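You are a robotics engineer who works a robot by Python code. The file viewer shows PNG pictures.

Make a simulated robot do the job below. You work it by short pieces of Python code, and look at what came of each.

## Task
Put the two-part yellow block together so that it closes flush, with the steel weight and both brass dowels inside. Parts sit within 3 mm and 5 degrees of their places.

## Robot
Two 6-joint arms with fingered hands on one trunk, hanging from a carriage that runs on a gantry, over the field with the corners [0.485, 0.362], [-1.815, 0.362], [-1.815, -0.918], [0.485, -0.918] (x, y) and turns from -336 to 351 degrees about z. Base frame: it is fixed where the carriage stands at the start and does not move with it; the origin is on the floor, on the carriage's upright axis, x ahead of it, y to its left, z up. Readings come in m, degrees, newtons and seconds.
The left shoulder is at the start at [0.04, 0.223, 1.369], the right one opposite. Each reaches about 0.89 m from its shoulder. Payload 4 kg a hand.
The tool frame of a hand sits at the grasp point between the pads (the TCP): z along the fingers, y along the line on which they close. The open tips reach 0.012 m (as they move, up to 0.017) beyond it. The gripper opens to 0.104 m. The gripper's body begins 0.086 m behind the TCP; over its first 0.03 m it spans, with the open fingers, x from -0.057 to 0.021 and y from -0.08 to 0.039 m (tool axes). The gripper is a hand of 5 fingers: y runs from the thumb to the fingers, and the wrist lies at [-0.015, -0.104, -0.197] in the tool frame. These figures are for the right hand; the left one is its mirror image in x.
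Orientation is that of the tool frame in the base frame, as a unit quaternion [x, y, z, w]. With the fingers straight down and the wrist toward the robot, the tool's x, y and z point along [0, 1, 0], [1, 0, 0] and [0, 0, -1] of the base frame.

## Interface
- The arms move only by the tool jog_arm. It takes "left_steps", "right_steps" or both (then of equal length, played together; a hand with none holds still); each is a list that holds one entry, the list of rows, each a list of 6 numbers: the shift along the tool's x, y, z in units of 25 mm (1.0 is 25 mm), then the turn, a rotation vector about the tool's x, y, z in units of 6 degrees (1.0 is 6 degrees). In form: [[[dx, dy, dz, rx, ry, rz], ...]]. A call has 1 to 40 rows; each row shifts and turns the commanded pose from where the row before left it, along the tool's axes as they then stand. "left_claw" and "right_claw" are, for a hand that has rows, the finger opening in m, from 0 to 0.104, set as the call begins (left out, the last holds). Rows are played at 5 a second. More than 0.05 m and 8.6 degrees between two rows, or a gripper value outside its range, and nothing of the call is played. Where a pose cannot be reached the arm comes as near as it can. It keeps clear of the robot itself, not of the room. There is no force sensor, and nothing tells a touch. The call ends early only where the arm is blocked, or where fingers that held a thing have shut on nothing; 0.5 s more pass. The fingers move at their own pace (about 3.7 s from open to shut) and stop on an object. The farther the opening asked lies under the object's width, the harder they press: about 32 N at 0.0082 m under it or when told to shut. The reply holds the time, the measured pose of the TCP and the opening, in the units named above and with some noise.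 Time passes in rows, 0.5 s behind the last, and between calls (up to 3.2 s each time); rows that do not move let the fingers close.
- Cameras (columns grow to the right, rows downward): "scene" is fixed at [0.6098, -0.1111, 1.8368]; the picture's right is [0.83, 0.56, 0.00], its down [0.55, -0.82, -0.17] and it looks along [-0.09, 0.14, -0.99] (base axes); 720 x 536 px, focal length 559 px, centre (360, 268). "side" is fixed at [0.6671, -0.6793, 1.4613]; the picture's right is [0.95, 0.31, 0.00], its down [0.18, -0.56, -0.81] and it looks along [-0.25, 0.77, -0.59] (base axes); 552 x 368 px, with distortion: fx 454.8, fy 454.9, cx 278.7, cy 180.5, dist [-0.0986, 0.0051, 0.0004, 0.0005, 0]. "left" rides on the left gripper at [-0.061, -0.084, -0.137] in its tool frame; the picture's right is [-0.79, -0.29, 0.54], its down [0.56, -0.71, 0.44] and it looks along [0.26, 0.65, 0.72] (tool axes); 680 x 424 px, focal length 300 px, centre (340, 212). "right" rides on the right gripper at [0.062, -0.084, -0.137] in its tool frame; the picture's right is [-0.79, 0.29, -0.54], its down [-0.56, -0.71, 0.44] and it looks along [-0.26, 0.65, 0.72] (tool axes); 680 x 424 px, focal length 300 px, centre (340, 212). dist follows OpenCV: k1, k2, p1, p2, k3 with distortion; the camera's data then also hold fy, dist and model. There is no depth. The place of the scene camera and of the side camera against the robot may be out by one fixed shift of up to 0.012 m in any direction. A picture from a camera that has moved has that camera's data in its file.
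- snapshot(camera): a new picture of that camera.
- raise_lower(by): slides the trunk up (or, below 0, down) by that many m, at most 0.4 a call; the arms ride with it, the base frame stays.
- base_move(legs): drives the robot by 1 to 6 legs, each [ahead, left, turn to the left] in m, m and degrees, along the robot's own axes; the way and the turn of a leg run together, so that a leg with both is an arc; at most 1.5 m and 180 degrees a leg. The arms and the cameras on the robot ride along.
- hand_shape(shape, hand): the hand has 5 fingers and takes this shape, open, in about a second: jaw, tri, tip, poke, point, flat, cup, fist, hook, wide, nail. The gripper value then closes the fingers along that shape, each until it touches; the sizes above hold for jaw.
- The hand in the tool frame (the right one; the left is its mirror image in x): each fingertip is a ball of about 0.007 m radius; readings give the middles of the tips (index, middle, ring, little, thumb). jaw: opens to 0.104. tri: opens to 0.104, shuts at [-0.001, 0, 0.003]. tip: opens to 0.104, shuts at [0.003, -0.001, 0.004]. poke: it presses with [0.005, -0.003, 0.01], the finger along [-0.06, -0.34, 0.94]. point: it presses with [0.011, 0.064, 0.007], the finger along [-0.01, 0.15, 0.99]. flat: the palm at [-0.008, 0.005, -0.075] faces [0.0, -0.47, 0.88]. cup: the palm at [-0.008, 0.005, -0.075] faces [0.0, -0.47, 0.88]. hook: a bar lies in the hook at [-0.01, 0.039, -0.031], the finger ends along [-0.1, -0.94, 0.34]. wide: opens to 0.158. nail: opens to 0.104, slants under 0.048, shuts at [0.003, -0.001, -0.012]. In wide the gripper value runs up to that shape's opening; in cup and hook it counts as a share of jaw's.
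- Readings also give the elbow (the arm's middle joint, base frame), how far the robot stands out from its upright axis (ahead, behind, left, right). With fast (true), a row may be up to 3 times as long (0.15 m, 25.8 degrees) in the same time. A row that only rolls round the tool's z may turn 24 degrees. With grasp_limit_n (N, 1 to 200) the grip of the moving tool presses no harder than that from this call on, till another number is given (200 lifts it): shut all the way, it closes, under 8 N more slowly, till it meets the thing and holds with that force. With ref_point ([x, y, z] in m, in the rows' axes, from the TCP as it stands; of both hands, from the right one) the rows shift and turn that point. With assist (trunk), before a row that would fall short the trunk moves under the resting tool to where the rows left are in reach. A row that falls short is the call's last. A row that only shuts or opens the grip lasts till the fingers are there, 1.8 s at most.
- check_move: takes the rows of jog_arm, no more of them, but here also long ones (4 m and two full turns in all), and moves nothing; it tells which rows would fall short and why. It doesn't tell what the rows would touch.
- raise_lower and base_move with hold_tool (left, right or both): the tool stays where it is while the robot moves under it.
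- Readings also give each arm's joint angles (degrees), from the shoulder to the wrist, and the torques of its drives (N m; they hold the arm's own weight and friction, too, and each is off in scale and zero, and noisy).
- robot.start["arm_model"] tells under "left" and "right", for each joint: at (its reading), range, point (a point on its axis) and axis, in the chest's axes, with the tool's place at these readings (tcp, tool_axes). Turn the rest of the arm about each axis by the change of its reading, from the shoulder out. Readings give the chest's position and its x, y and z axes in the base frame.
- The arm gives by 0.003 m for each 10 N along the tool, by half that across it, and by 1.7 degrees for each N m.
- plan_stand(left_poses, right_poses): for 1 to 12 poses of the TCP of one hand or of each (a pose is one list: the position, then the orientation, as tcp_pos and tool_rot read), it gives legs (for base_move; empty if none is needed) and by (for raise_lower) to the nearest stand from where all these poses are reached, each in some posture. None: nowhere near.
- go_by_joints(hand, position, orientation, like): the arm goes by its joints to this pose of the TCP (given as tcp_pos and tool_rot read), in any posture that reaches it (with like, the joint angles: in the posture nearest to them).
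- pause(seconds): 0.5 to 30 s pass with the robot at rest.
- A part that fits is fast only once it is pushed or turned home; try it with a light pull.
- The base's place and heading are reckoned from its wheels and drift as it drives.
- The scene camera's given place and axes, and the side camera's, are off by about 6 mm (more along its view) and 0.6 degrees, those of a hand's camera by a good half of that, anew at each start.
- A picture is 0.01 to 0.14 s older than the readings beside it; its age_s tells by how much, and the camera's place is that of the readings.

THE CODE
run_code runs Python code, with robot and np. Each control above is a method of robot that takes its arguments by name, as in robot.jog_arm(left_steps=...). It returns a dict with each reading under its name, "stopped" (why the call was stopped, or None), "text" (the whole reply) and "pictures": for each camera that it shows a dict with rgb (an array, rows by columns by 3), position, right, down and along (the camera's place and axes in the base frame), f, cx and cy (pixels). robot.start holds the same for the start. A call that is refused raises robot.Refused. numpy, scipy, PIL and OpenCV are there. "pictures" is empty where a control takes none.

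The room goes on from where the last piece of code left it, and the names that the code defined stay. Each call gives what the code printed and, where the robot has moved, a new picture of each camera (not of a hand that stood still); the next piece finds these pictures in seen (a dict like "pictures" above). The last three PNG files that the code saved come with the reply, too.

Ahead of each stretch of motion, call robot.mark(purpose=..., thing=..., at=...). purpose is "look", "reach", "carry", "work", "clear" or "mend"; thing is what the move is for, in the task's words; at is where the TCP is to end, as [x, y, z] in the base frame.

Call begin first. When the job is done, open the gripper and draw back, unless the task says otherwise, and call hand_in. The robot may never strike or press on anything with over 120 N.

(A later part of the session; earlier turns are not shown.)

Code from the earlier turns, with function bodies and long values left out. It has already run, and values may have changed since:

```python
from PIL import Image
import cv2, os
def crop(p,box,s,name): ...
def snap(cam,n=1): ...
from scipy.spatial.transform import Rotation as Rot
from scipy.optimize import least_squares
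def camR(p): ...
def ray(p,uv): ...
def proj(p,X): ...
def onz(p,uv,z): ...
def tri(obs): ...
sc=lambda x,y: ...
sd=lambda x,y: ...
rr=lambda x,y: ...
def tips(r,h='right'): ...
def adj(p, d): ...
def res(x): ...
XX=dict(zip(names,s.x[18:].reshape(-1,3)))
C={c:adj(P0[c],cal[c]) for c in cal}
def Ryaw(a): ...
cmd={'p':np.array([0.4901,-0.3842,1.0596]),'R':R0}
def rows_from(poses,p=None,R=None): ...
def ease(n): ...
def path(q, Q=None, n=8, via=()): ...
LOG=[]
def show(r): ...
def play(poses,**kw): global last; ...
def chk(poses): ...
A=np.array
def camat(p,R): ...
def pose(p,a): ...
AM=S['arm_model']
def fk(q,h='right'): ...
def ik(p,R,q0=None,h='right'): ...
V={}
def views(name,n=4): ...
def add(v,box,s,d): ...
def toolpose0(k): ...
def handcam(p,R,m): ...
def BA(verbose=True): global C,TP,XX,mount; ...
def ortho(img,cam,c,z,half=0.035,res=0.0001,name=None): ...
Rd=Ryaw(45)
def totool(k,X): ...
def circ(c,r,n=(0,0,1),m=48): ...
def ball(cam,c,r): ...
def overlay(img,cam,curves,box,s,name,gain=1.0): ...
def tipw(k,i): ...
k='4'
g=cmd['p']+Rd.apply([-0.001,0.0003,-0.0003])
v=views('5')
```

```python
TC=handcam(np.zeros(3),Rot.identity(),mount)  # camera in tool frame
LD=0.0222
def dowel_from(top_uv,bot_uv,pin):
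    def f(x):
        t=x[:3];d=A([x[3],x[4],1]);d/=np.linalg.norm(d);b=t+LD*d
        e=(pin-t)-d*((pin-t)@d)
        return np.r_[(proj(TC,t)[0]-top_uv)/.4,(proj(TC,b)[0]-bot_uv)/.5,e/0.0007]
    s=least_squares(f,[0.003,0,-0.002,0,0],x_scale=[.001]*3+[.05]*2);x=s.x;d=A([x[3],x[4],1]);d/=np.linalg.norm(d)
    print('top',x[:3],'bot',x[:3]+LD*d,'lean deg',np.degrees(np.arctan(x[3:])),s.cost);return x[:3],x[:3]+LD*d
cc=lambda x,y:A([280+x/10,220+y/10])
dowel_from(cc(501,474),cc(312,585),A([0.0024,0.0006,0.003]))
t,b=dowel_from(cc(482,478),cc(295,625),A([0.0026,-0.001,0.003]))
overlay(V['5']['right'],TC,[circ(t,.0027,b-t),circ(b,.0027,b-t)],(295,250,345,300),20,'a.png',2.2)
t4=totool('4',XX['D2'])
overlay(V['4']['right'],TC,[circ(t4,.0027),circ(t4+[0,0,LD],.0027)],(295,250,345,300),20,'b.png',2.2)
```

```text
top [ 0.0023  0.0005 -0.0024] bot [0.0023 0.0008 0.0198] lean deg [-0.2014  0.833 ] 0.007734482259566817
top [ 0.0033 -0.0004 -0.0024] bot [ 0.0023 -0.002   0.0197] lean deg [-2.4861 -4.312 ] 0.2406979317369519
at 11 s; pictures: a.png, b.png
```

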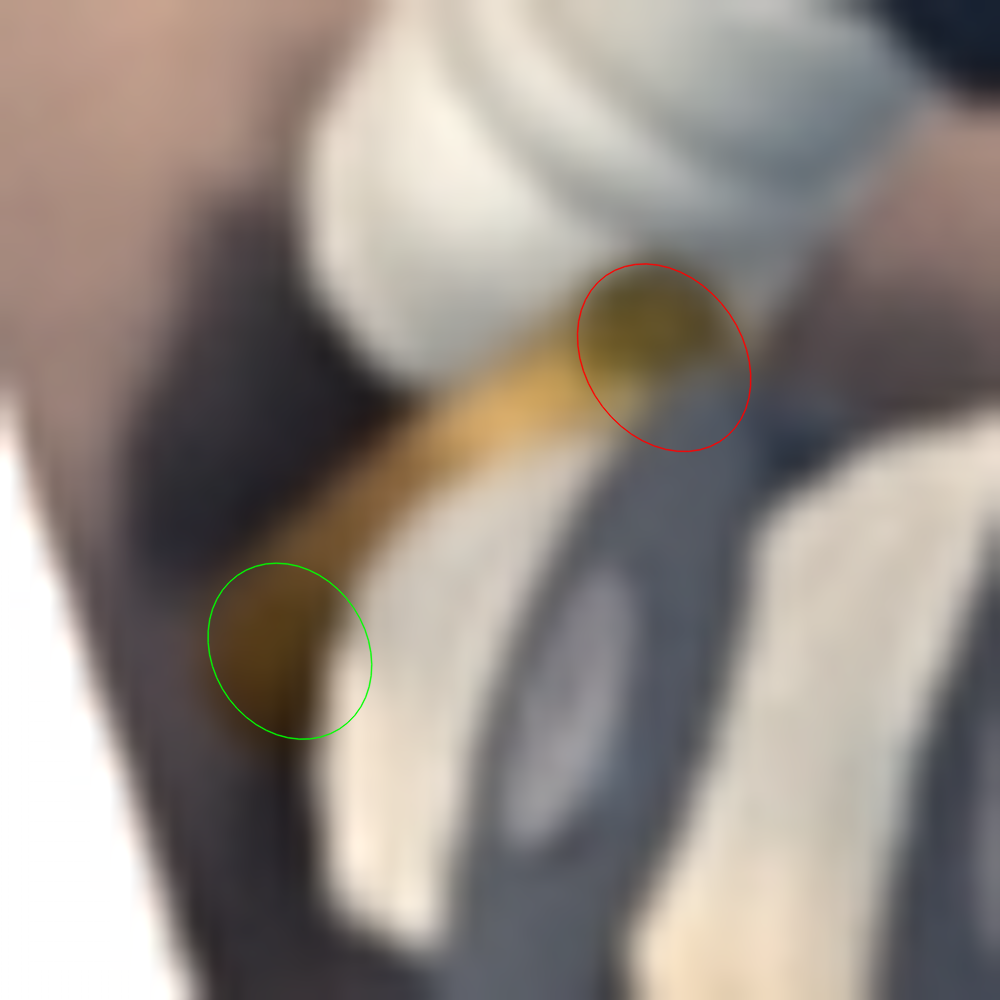

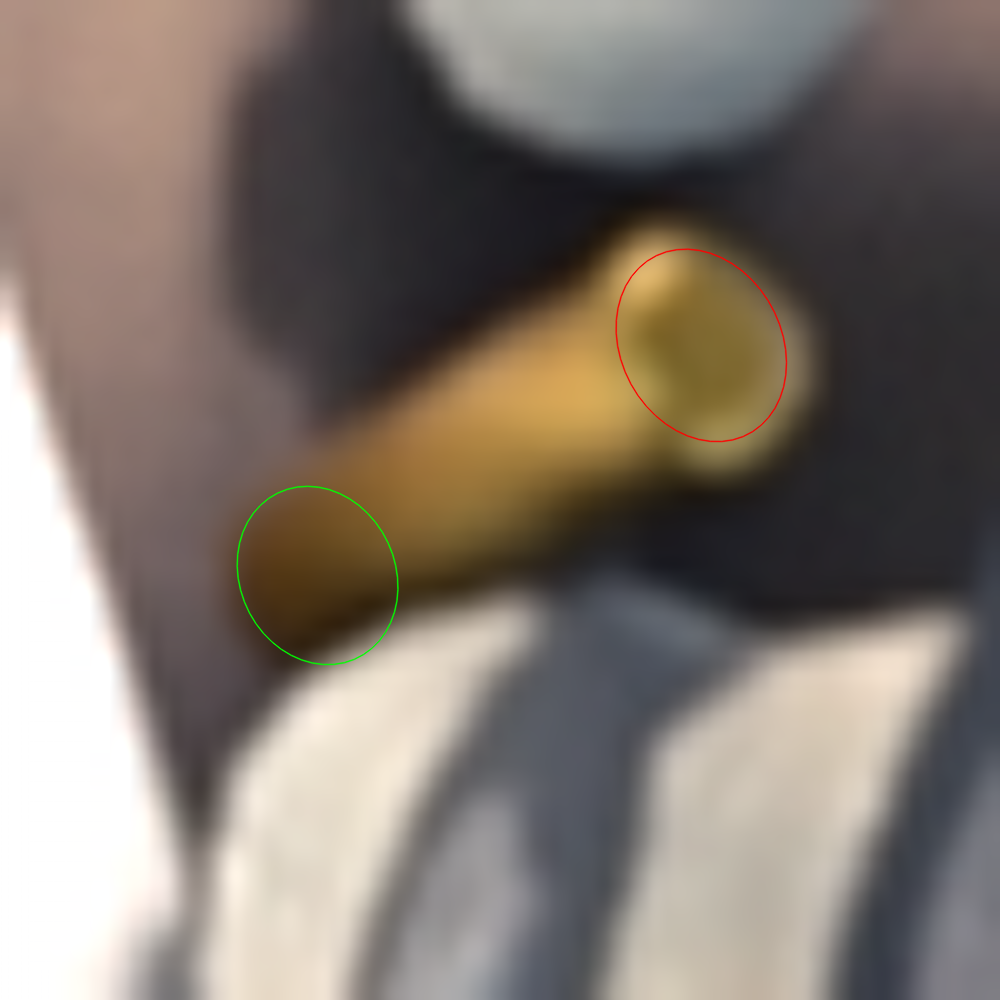

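```python
def plumb(yaw,d):
    d=A(d,float)/np.linalg.norm(d);ax=np.cross(d,[0,0,1]);return Ryaw(yaw)*Rot.from_rotvec(ax/np.linalg.norm(ax)*np.arcsin(np.linalg.norm(ax)))
dd=A([-0.045,-0.085,1]);bt=A([0.0022,-0.0021,0.0205])
Ri=plumb(20,dd);H2=A([0.5882,-0.1691,0.8240])
g=H2+[0,0,0.006]-Ri.apply(bt)
robot.mark(purpose='carry',thing='brass dowel',at=(g-[0,0,0.016]).tolist())
r=play(path(g,Ri,n=12,via=[cmd['p']+[0,0,0.045],cmd['p']+[0,0,0.045],g+[0,0,0.015]]))
v=views('6')
def gain(p,g): return np.clip(p['avg']*g,0,255).astype(np.uint8)
crop(gain(v['right'],1.3),(170,170,400,400),5,'a.png')
crop(gain(v['right'],1.5),(270,240,350,320),12,'b.png')
crop(gain(v['side'],1.3),(290,265,360,335),14,'c.png')
```

```text
t 14.3 stopped None tcp [0.5868, -0.1716, 0.851] cmd [ 0.5896 -0.1719  0.8505] rot err [ 0.07 -0.2   0.01] open 0.0005
 tips [[0.0058, 0.005, 0.0036], [-0.01, -0.0025, -0.0582], [-0.0265, -0.0047, -0.0654], [-0.0433, -0.0087, -0.0703], [-0.0014, -0.0092, 0.0026]]
 q [5.1, 30.7, 0.0, 85.8, 50.9, -54.1, -27.8] tq [11.06, 10.4, -1.23, 7.07, -0.5, 0.78, -0.19] chest [0.0789, 0.2499, 1.3688]
at 14 s; pictures: scene, right, side, a.png, b.png, c.png
```

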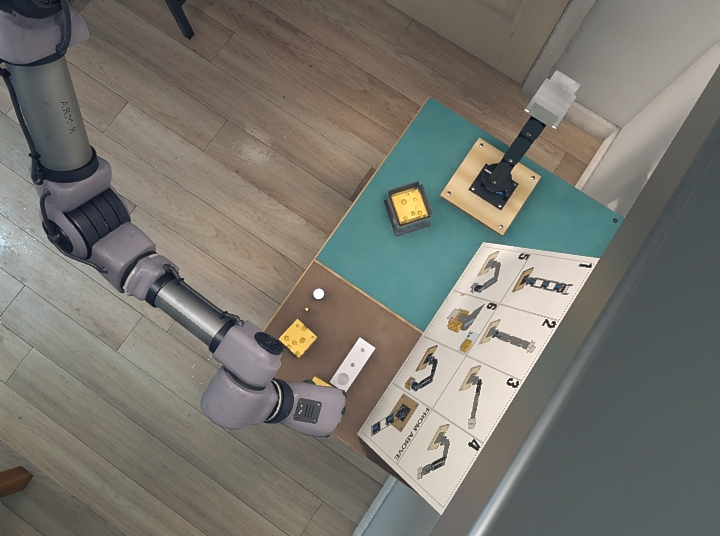

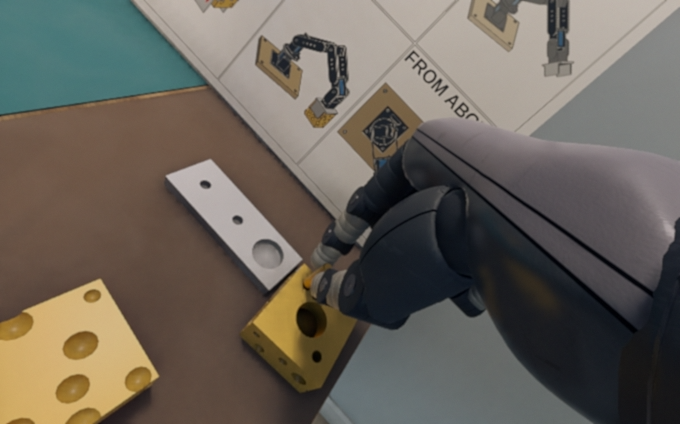

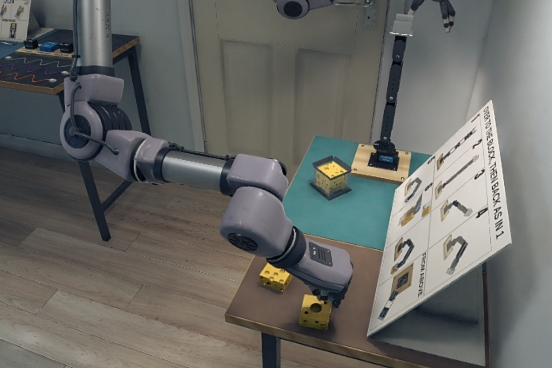

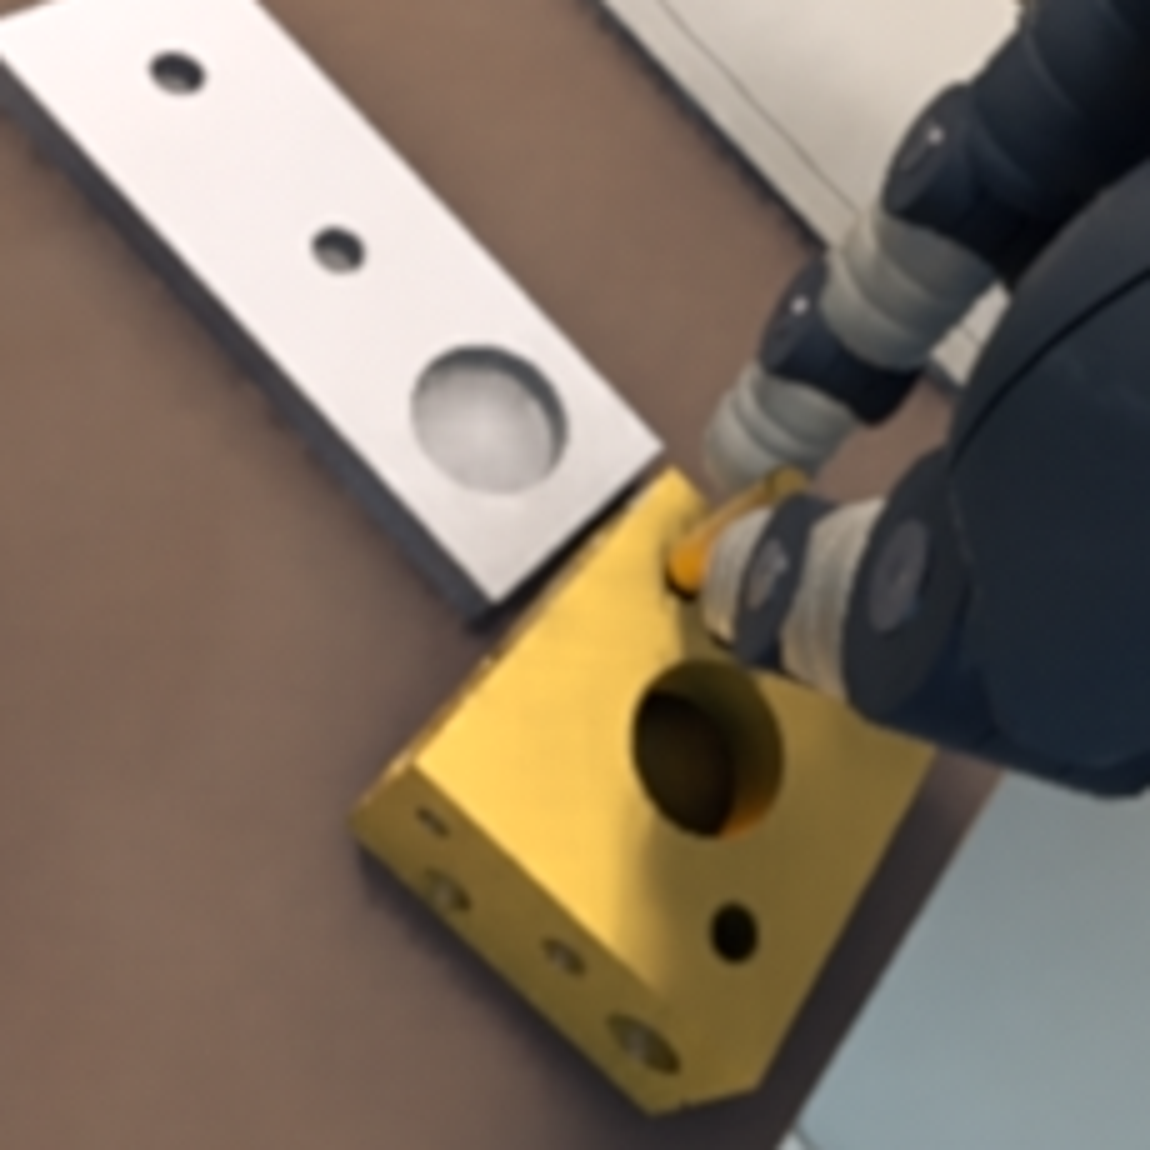

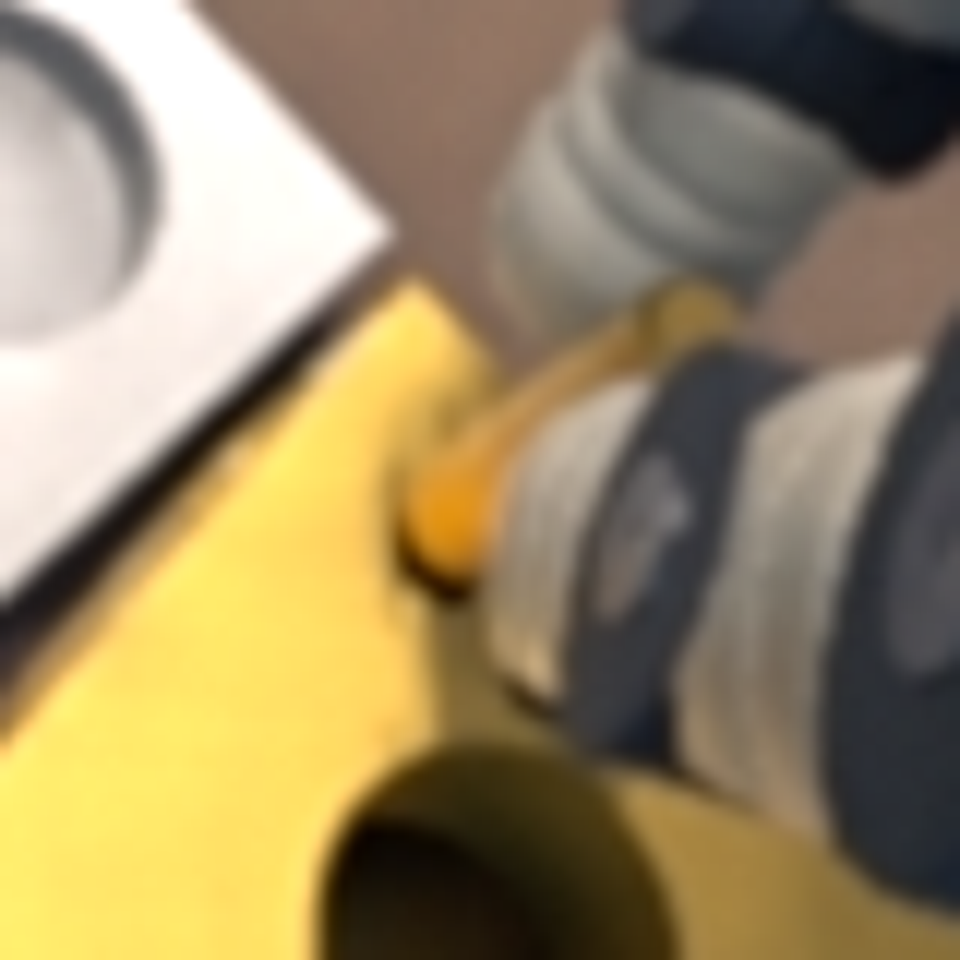

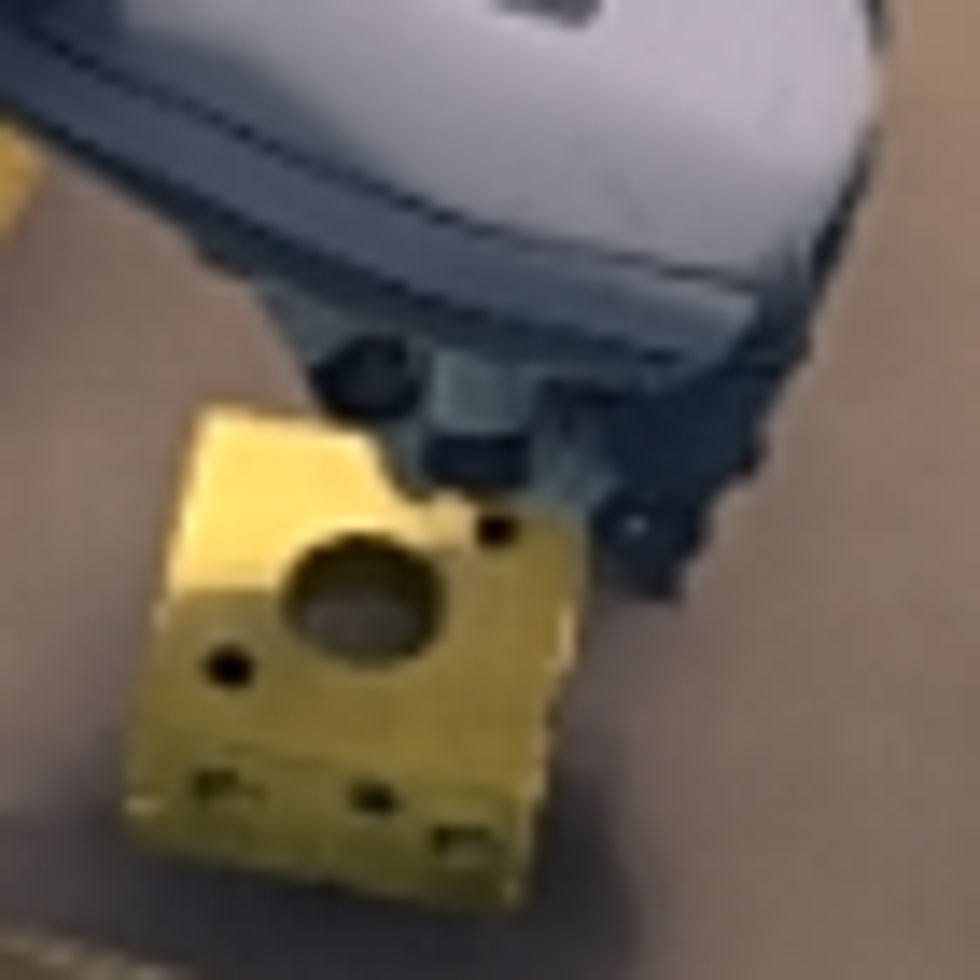

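```python
add('6',(170,170),5,dict(Ph1=(177,74),Ph2=(338,249),Ph3=(489,418),P3=(666,446),P4=(494,604),B_fl=(672,463),B_nl=(410,762),B_h1=(734,933),B_c=(708,746)))
BA()
TC=handcam(np.zeros(3),Rot.identity(),mount)
c2=lambda x,y:A([270+x/12,240+y/12])
t,b=dowel_from(c2(692,332),c2(460,520),A([0.0026,-0.001,0.003]))
k='6';W_=lambda k,x:TP[k][0]+TP[k][1].apply(x)
print('world top',W_(k,t),'bot',W_(k,b),'hole',XX['B_h2'])
overlay(V[k]['right'],TC,[circ(t,.0027,b-t),circ(b,.0027,b-t),totool(k,circ(XX['B_h2'],.0029))],(295,250,345,300),20,'a.png',1.4)
overlay(V[k]['side'],C['side'],[W_(k,circ(t,.0027,b-t)),W_(k,circ(b,.0027,b-t)),circ(XX['B_h2'],.0029)],(305,285,340,320),28,'b.png',1.4)
def ik2(p,R,q0):
    def f(q):
        a,b=fk(q);return np.r_[(a-p)*10,(R.inv()*b).as_rotvec(),q[2]]
    return least_squares(f,A(q0,float)).x
CH=A([0.5700,-0.1345,1.0601])-A(AM['right']['tcp'])
for c_,r_ in LOG:
    q=r_['right_joint angles'];print(q,(q-ik2(c_['p']-CH,c_['R'],q)).round(2))
```

```text
cost 74.07674292837744 n 206 mount [-0.0054  0.0011  0.0014  0.0038 -0.0023  0.0028] sd [0.0005 0.0004 0.0006 0.0022 0.002  0.0025]
0 [ 0.4908 -0.3832  1.0594] [ 0.0008  0.0011 -0.0002 -0.0005 -0.0003  0.0012]
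1 [ 0.57   -0.1341  1.0604] [ 0.0001  0.0001  0.0002 -0.0001 -0.0005  0.0018]
2 [ 0.6044 -0.1423  0.9188] [ 0.0001  0.     -0.0005  0.0002  0.0002 -0.    ]
3 [ 0.6249 -0.1443  0.8414] [ 0.0001  0.0003  0.0005  0.0001  0.0004 -0.0012]
4 [ 0.6235 -0.1432  0.8212] [-0.0004 -0.0006  0.0003  0.0002  0.0002 -0.0001]
6 [ 0.588  -0.1712  0.8504] [ 0.0001  0.0001 -0.0003  0.0003 -0.0001 -0.0004]
B_c [ 0.5749 -0.1843  0.8245]; B_fl [ 0.5983 -0.1578  0.824 ]; B_fr [ 0.6017 -0.2069  0.8243]; B_h1 [ 0.5622 -0.1992  0.8246]; B_h2 [ 0.5882 -0.1691  0.8245]; B_nl [ 0.5491 -0.1616  0.8241]; B_nr [ 0.5526 -0.21    0.8231]; B_nrb [ 0.5529 -0.2103  0.8009]; Bd [ 0.6679 -0.2026  0.8043]; D1 [ 0.4692 -0.0722  0.8245]; D2 [ 0.6222 -0.1412  0.8237]; D2b [ 0.6231 -0.1409  0.8004]; P1 [ 0.5761 -0.0587  0.8082]; P2 [ 0.6109 -0.0588  0.8091]; P3 [ 0.6104 -0.1557  0.8097]; P4 [ 0.5759 -0.1556  0.8091]; Ph1 [ 0.5933 -0.0752  0.8091]; Ph2 [ 0.5931 -0.1072  0.8094]; Ph3 [ 0.5931 -0.1373  0.8087]; T1 [ 0.4653 -0.095   0.8242]; T2 [ 0.5137 -0.1023  0.8245]; T3 [ 0.5065 -0.1512  0.8255]; T4 [ 0.4581 -0.1437  0.8247]; W [ 0.4708 -0.0371  0.8238]; big 0 B_nr [-0.7051  0.2827]
big side D2b [ 0.4047 -0.6814]
big 1 B_nr [ 0.7994 -0.0468]
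0 right 0 [0.4609 0.5783]
0 right 1 [-0.8854  0.7253]
0 right 4 [ 1.0824 -1.5384]
0 scene 0 [-0.4125 -0.0668]
0 side 3 [-0.1707  0.5899]
0 side 2 [ 0.3709 -1.1116]
2 right 0 [0.068  1.7093]
2 side 4 [-0.5799 -1.0082]
3 right 0 [-0.1603  0.0758]
3 side 4 [-0.3449 -1.2268]
top [ 0.0034 -0.0002 -0.0019] bot [ 0.0026 -0.0027  0.0202] lean deg [-1.9324 -6.4673] 0.46969313545106367
world top [ 0.5866 -0.1682  0.8524] bot [ 0.5859 -0.1683  0.8302] hole [ 0.5882 -0.1691  0.8245]
[10.5, 28.6, 0.0, 95.0, 43.1, -70.8, -22.9] [ 0.06 -0.13 -0.   -0.15 -0.29 -0.17  0.12]
[22.1, 24.4, 0.0, 67.6, 53.6, -70.7, -59.1] [ 0.28  0.11  0.   -0.4   0.12 -0.13 -0.21]
[22.9, 23.4, 0.0, 63.2, 53.6, -68.4, -62.2] [ 0.06  0.18  0.   -0.28  0.2  -0.02 -0.28]
[23.1, 23.5, 0.0, 63.1, 53.6, -68.5, -62.2] [ 0.01  0.28 -0.   -0.06  0.2  -0.1  -0.15]
[5.1, 30.7, 0.0, 85.8, 50.9, -54.1, -27.8] [-0.17  0.01 -0.    0.19 -0.2   0.11  0.03]
at 14 s; pictures: a.png, b.png
```

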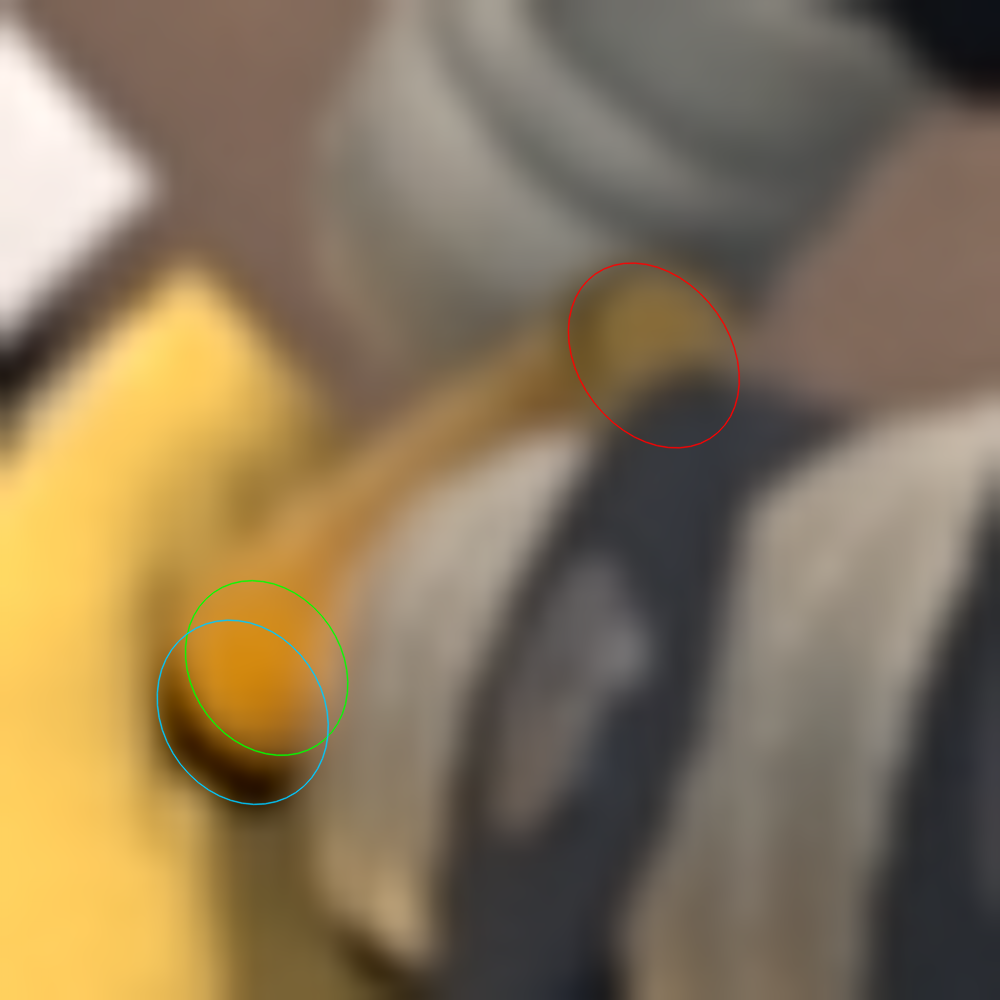

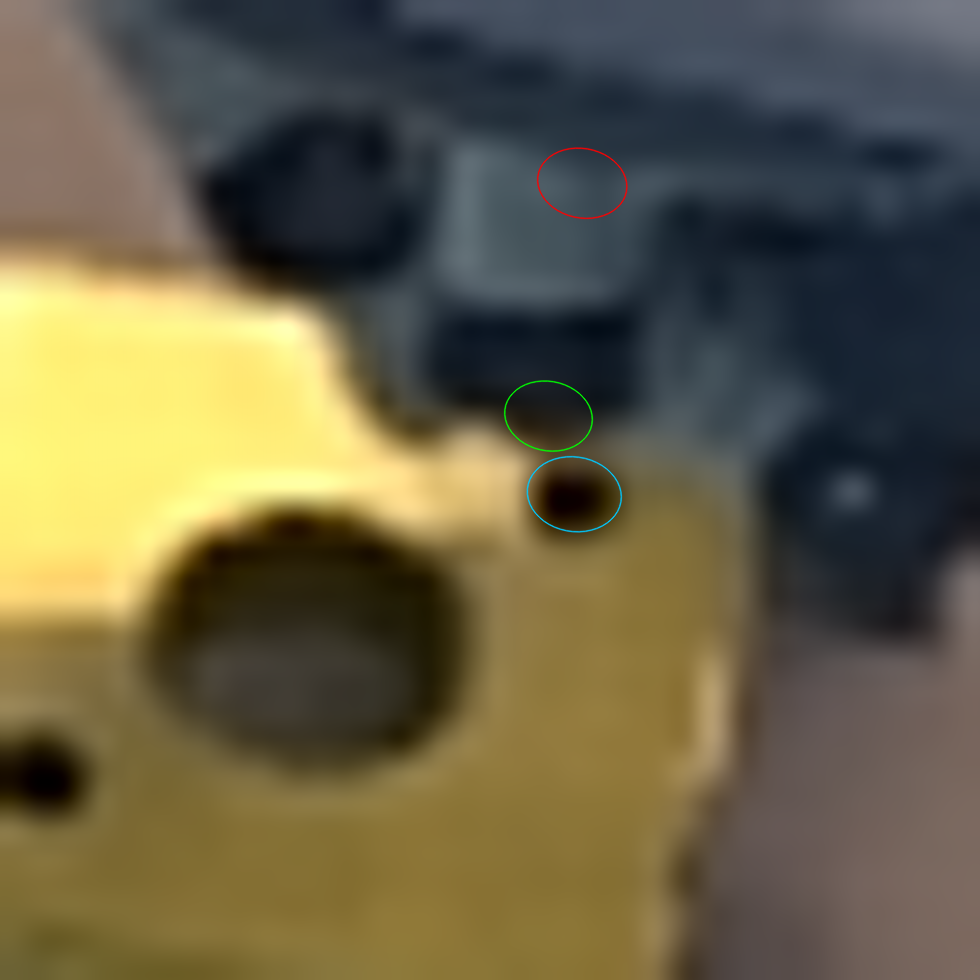

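```python
def shift(dw,rot=(0,0,0),about=(0,0,0)):
    # shift in base axes of the tool point 'about', with a base-axes turn about it
    Q=Rot.from_rotvec(np.radians(rot))*cmd['R'];return cmd['p']+cmd['R'].apply(about)+A(dw)-Q.apply(about),Q
g,Q=shift([0.0020,-0.0007,-0.0036],(0,-1.5,0),b)
r=play(path(g,Q,n=3))
v=views('7')
def track(k,k0,pts,half=0.007,res=0.00035,verbose=True):
    # pose of view k from planar patches (known world points) seen in view k0
    p0,Rk=toolpose0(k);cam=handcam(p0,Rk,mount);obs=[]
    for X in pts:
        n=X if isinstance(X,str) else '';X=XX[X] if n else A(X)
        h=0.013 if n in('Ph3','B_c') else half
        f=lambda o:cv2.GaussianBlur(np.log(np.maximum(o.mean(2),0)+15),(0,0),1).astype(np.float32)
        a=f(ortho(V[k0]['right']['avg'],C[k0],X,X[2],h,res));bb=f(ortho(V[k]['right']['avg'],cam,X,X[2],h+12*res,res))
        m=cv2.matchTemplate(bb,a,cv2.TM_CCOEFF_NORMED);_,mx,_,(i,j)=cv2.minMaxLoc(m)
        if not(0<i<m.shape[1]-1 and 0<j<m.shape[0]-1) or mx<.75: print('skip',n,mx);continue
        di=.5*(m[j,i-1]-m[j,i+1])/(m[j,i-1]-2*m[j,i]+m[j,i+1]);dj=.5*(m[j-1,i]-m[j+1,i])/(m[j-1,i]-2*m[j,i]+m[j+1,i])
        obs.append((n,X,proj(cam,X+[(i+di-12)*res,-(j+dj-12)*res,0])[0],mx))
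    def f(x):
        c=handcam(p0+x[:3],Rot.from_rotvec(x[3:])*Rk,mount)
        return np.r_[np.concatenate([(proj(c,X)[0]-uv)/.2 for n,X,uv,mx in obs]),x[:3]/.0006,x[3:]/.0015]
    s=least_squares(f,np.zeros(6),x_scale=.001,loss='soft_l1');TP[k]=(p0+s.x[:3],Rot.from_rotvec(s.x[3:])*Rk);C[k]=handcam(*TP[k],mount)
    if verbose: print(k,'pose',TP[k][0],'-cmd',TP[k][0]-V[k]['cmd']['p'],[(n,round(mx,2),(proj(C[k],X)[0]-uv).round(1).tolist()) for n,X,uv,mx in obs])
    return obs
track('7','6',['Ph1','Ph2','Ph3','P1','P2','P4','B_h1','B_nl','T2','T3'])
k='7';print('world top',W_(k,t),'bot',W_(k,b),'hole',XX['B_h2'])
overlay(V[k]['right'],TC,[circ(t,.0027,b-t),circ(b,.0027,b-t),totool(k,circ(XX['B_h2'],.0029))],(295,250,345,300),20,'a.png',1.4)
overlay(V[k]['side'],C['side'],[W_(k,circ(t,.0027,b-t)),W_(k,circ(b,.0027,b-t)),circ(XX['B_h2'],.0029)],(305,285,340,320),28,'b.png',1.4)
```

```text
t 15.2 stopped None tcp [0.5901, -0.1733, 0.8471] cmd [ 0.5911 -0.1726  0.8469] rot err [ 0.07 -0.1  -0.02] open 0.0005
 tips [[0.0058, 0.005, 0.0036], [-0.01, -0.0025, -0.0582], [-0.0265, -0.0047, -0.0654], [-0.0433, -0.0087, -0.0703], [-0.0014, -0.0092, 0.0026]]
 q [4.7, 30.7, 0.0, 85.2, 51.8, -52.0, -29.1] tq [10.78, 10.4, -1.24, 6.62, -0.36, 0.78, -0.19] chest [0.0789, 0.2499, 1.3688]
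7 pose [ 0.5895 -0.1725  0.847 ] -cmd [-0.0015  0.0001  0.0001] [('Ph1', 1.0, [0.0, -0.0]), ('Ph2', 1.0, [0.1, -0.0]), ('Ph3', 0.99, [0.0, 0.0]), ('P1', 1.0, [-0.1, 0.1]), ('P2', 1.0, [-0.0, 0.0]), ('P4', 0.99, [0.1, -0.0]), ('B_h1', 0.99, [0.0, 0.0]), ('B_nl', 0.99, [-0.1, -0.2]), ('T2', 1.0, [0.0, 0.0]), ('T3', 0.99, [-0.1, 0.0])]
world top [ 0.5881 -0.1695  0.849 ] bot [ 0.588  -0.1696  0.8268] hole [ 0.5882 -0.1691  0.8245]
at 15 s; pictures: scene, right, side, a.png, b.png
```

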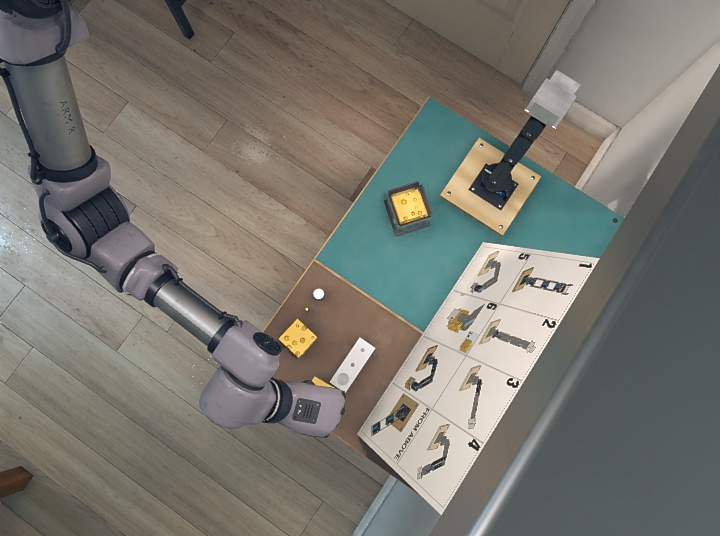

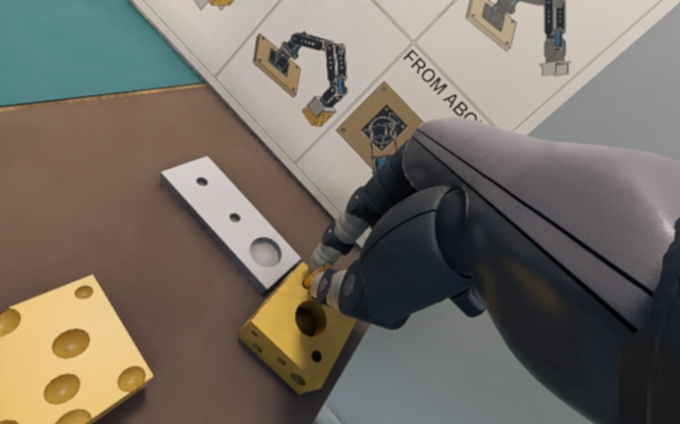

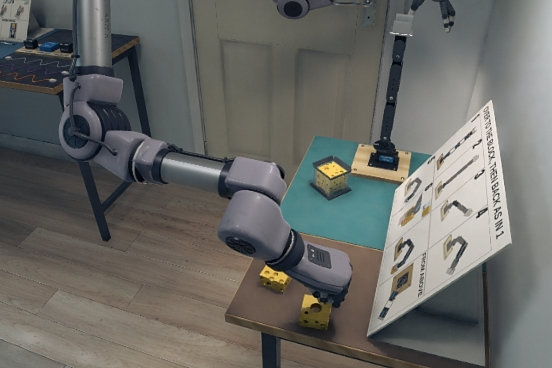

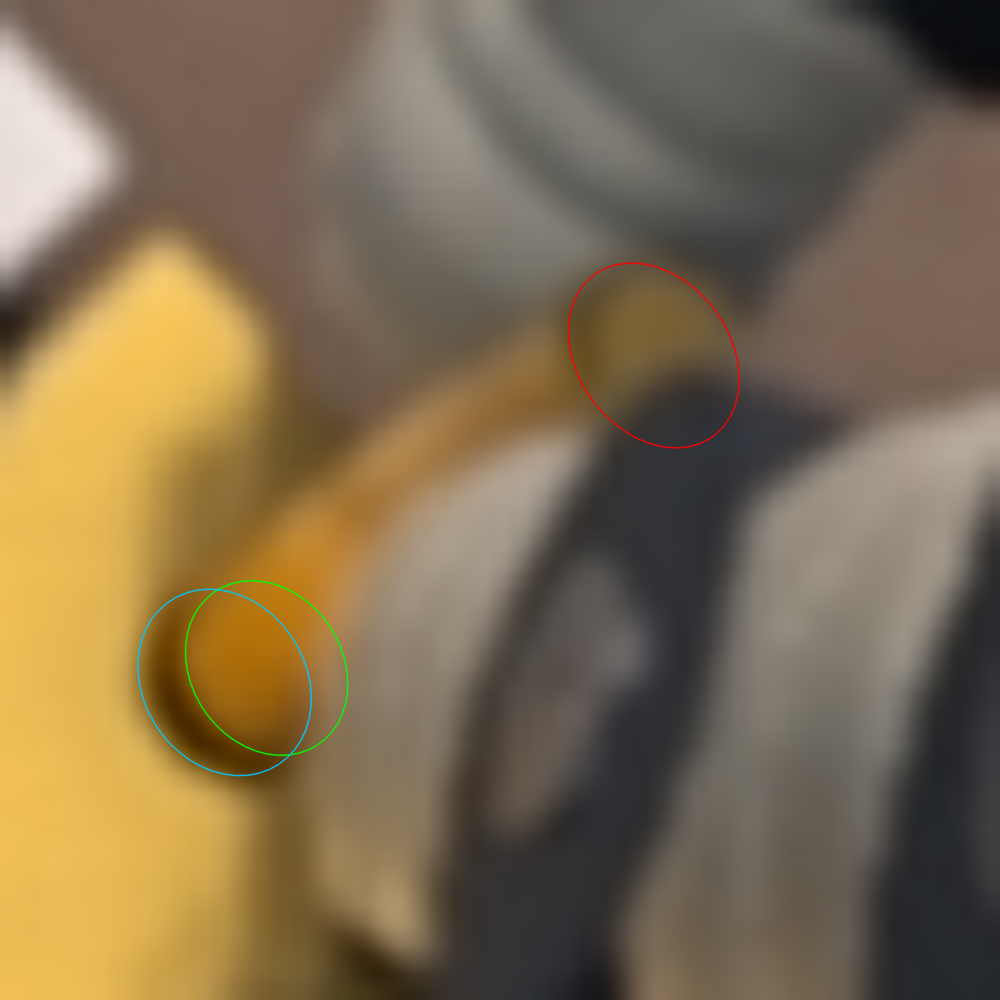

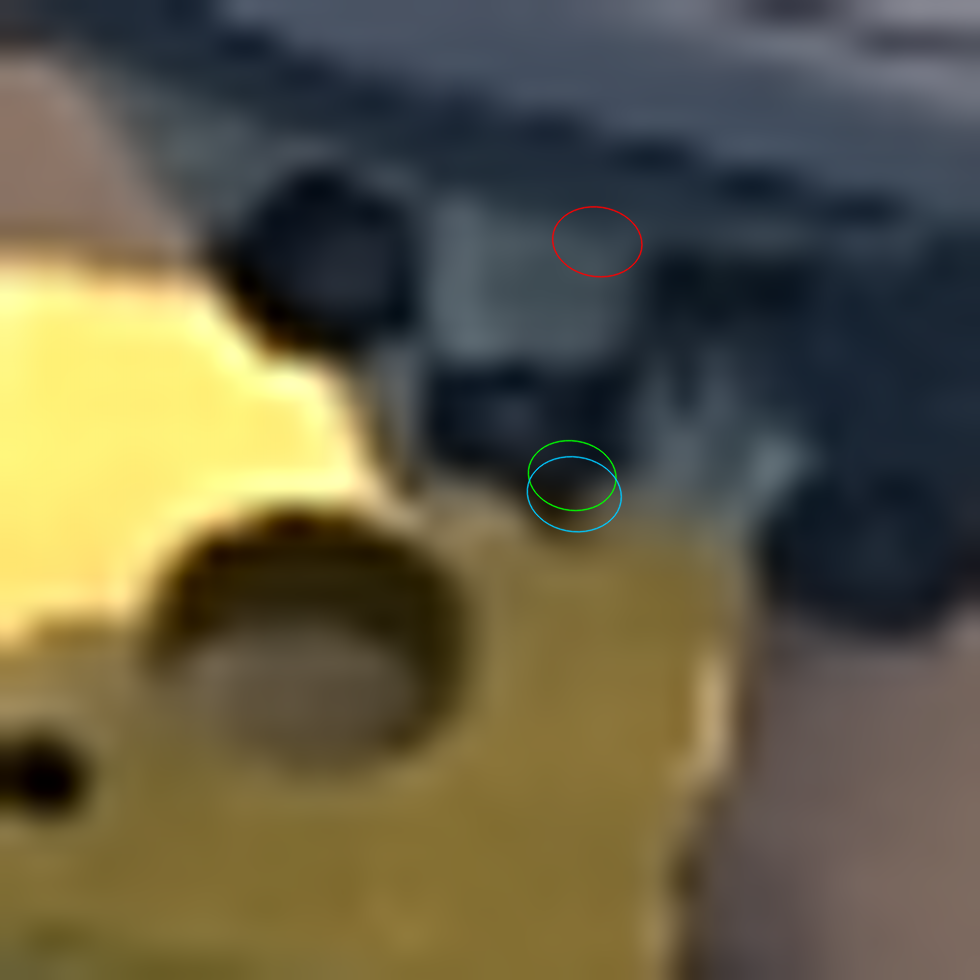

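```python
robot.mark(purpose='work',thing='brass dowel',at=(cmd['p']+[0,0,-0.013]).tolist())
g,Q=shift([0.0002,0.0004,-0.006])
r=play(path(g,Q,n=4,via=[cmd['p']+[0.0002,0.0004,-0.001]]))
k='8';v=views(k)
track(k,'6',['Ph1','Ph2','Ph3','P1','P2','P4','B_h1','B_nl','T2','T3'])
print('world top',W_(k,t),'bot',W_(k,b),'hole',XX['B_h2'])
overlay(V[k]['right'],TC,[circ(t,.0027,b-t),circ(b,.0027,b-t),totool(k,circ(XX['B_h2'],.0029))],(295,250,345,300),20,'a.png',1.6)
```

```text
t 16.3 stopped None tcp [0.5906, -0.1715, 0.8403] cmd [ 0.5913 -0.1722  0.8409] rot err [-0.02 -0.04  0.07] open 0.0006
 tips [[0.0057, 0.0061, 0.0043], [-0.01, -0.0025, -0.0582], [-0.0272, -0.0053, -0.065], [-0.0423, -0.0072, -0.0698], [0.0001, -0.0087, 0.0029]]
 q [5.2, 30.0, 0.0, 83.9, 51.8, -51.6, -30.2] tq [11.78, 10.33, -1.12, 6.81, -0.43, 0.75, -0.21] chest [0.0789, 0.2498, 1.3688]
8 pose [ 0.5907 -0.1717  0.8409] -cmd [-0.0006  0.0005 -0.0001] [('Ph1', 1.0, [-0.0, -0.0]), ('Ph2', 1.0, [-0.0, -0.1]), ('Ph3', 0.99, [0.1, -0.2]), ('P1', 1.0, [-0.1, 0.1]), ('P2', 1.0, [-0.2, 0.0]), ('P4', 0.97, [0.3, 0.1]), ('B_h1', 1.0, [0.0, 3.2]), ('B_nl', 0.99, [-1.1, 4.1]), ('T2', 0.99, [0.0, -0.1]), ('T3', 0.99, [0.1, -0.3])]
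world top [ 0.5892 -0.1687  0.8428] bot [ 0.5891 -0.1687  0.8206] hole [ 0.5882 -0.1691  0.8245]
at 16 s; pictures: scene, right, side, a.png
```

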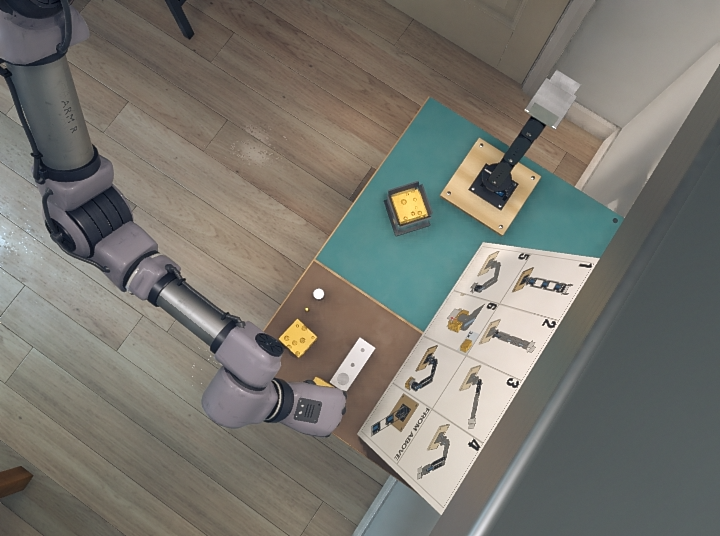

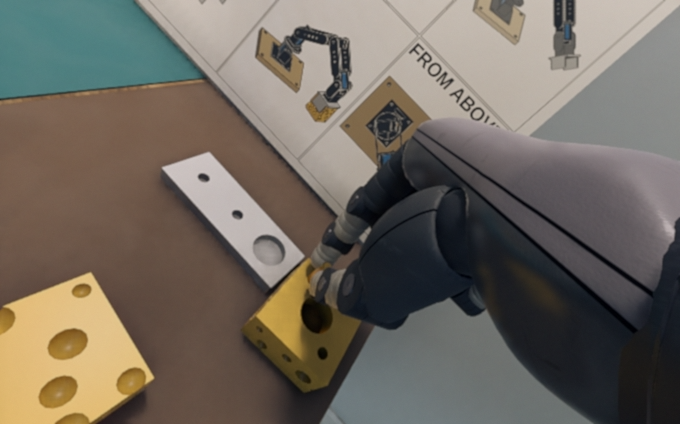

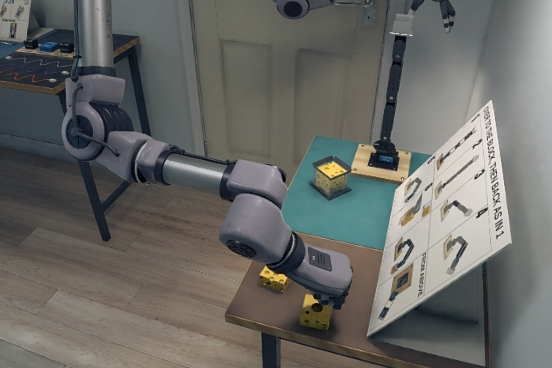

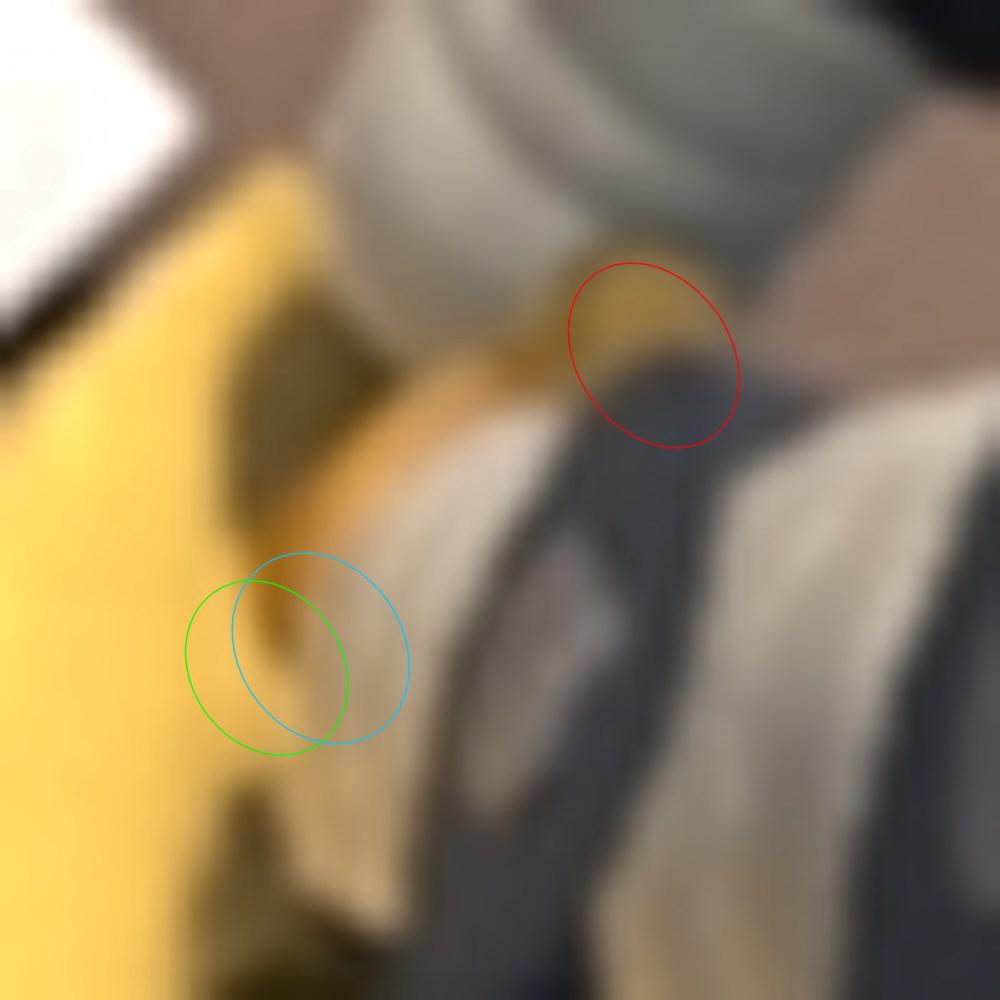

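```python
obs=track(k,'6',['Ph1','Ph2','Ph3','P1','P2','P4','T2','T3'])
def moved(k,k0,X,cam=None,cam0=None,c='right',h=0.007,res=0.00035,m_=14):
    cam=C[k] if c=='right' else C[c];cam0=C[k0] if c=='right' else C[c]
    f=lambda o:cv2.GaussianBlur(np.log(np.maximum(o.mean(2),0)+15),(0,0),1).astype(np.float32)
    a=f(ortho(V[k0][c]['avg'],cam0,X,X[2],h,res));bb=f(ortho(V[k][c]['avg'],cam,X,X[2],h+m_*res,res))
    m=cv2.matchTemplate(bb,a,cv2.TM_CCOEFF_NORMED);_,mx,_,(i,j)=cv2.minMaxLoc(m)
    if not(0<i<m.shape[1]-1 and 0<j<m.shape[0]-1): return None
    di=.5*(m[j,i-1]-m[j,i+1])/(m[j,i-1]-2*m[j,i]+m[j,i+1]);dj=.5*(m[j-1,i]-m[j+1,i])/(m[j-1,i]-2*m[j,i]+m[j+1,i])
    return A([(i+di-m_)*res,-(j+dj-m_)*res,mx])
for n in ['B_h1','B_nl','B_fl','B_nrb']: print(n,moved('8','7',XX[n]),moved('8','7',XX[n],c='side'))
Image.fromarray(np.hstack([cv2.resize(gain(V[j]['side'],1.5)[280:335,295:345],None,fx=12,fy=12,interpolation=cv2.INTER_CUBIC) for j in '78'])).save('a.png')
crop(gain(V['8']['right'],1.5),(230,220,390,400),6,'b.png')
```

```text
8 pose [ 0.5908 -0.1716  0.8409] -cmd [-0.0005  0.0006 -0.    ] [('Ph1', 1.0, [0.0, -0.0]), ('Ph2', 1.0, [-0.0, -0.1]), ('Ph3', 0.99, [0.1, -0.0]), ('P1', 1.0, [-0.1, 0.1]), ('P2', 1.0, [-0.1, 0.0]), ('P4', 0.97, [0.3, 0.3]), ('T2', 0.99, [-0.1, -0.0]), ('T3', 0.99, [0.0, -0.1])]
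B_h1 [0.0013 0.001  0.9937] [0.0014 0.0009 0.9866]
B_nl [0.0019 0.0012 0.9941] [0.0018 0.0011 0.9902]
B_fl [-0.0009  0.0005  0.7665] None
B_nrb [0.0013 0.001  0.9705] [-0.0019  0.0009  0.852 ]
at 16 s; pictures: a.png, b.png
```

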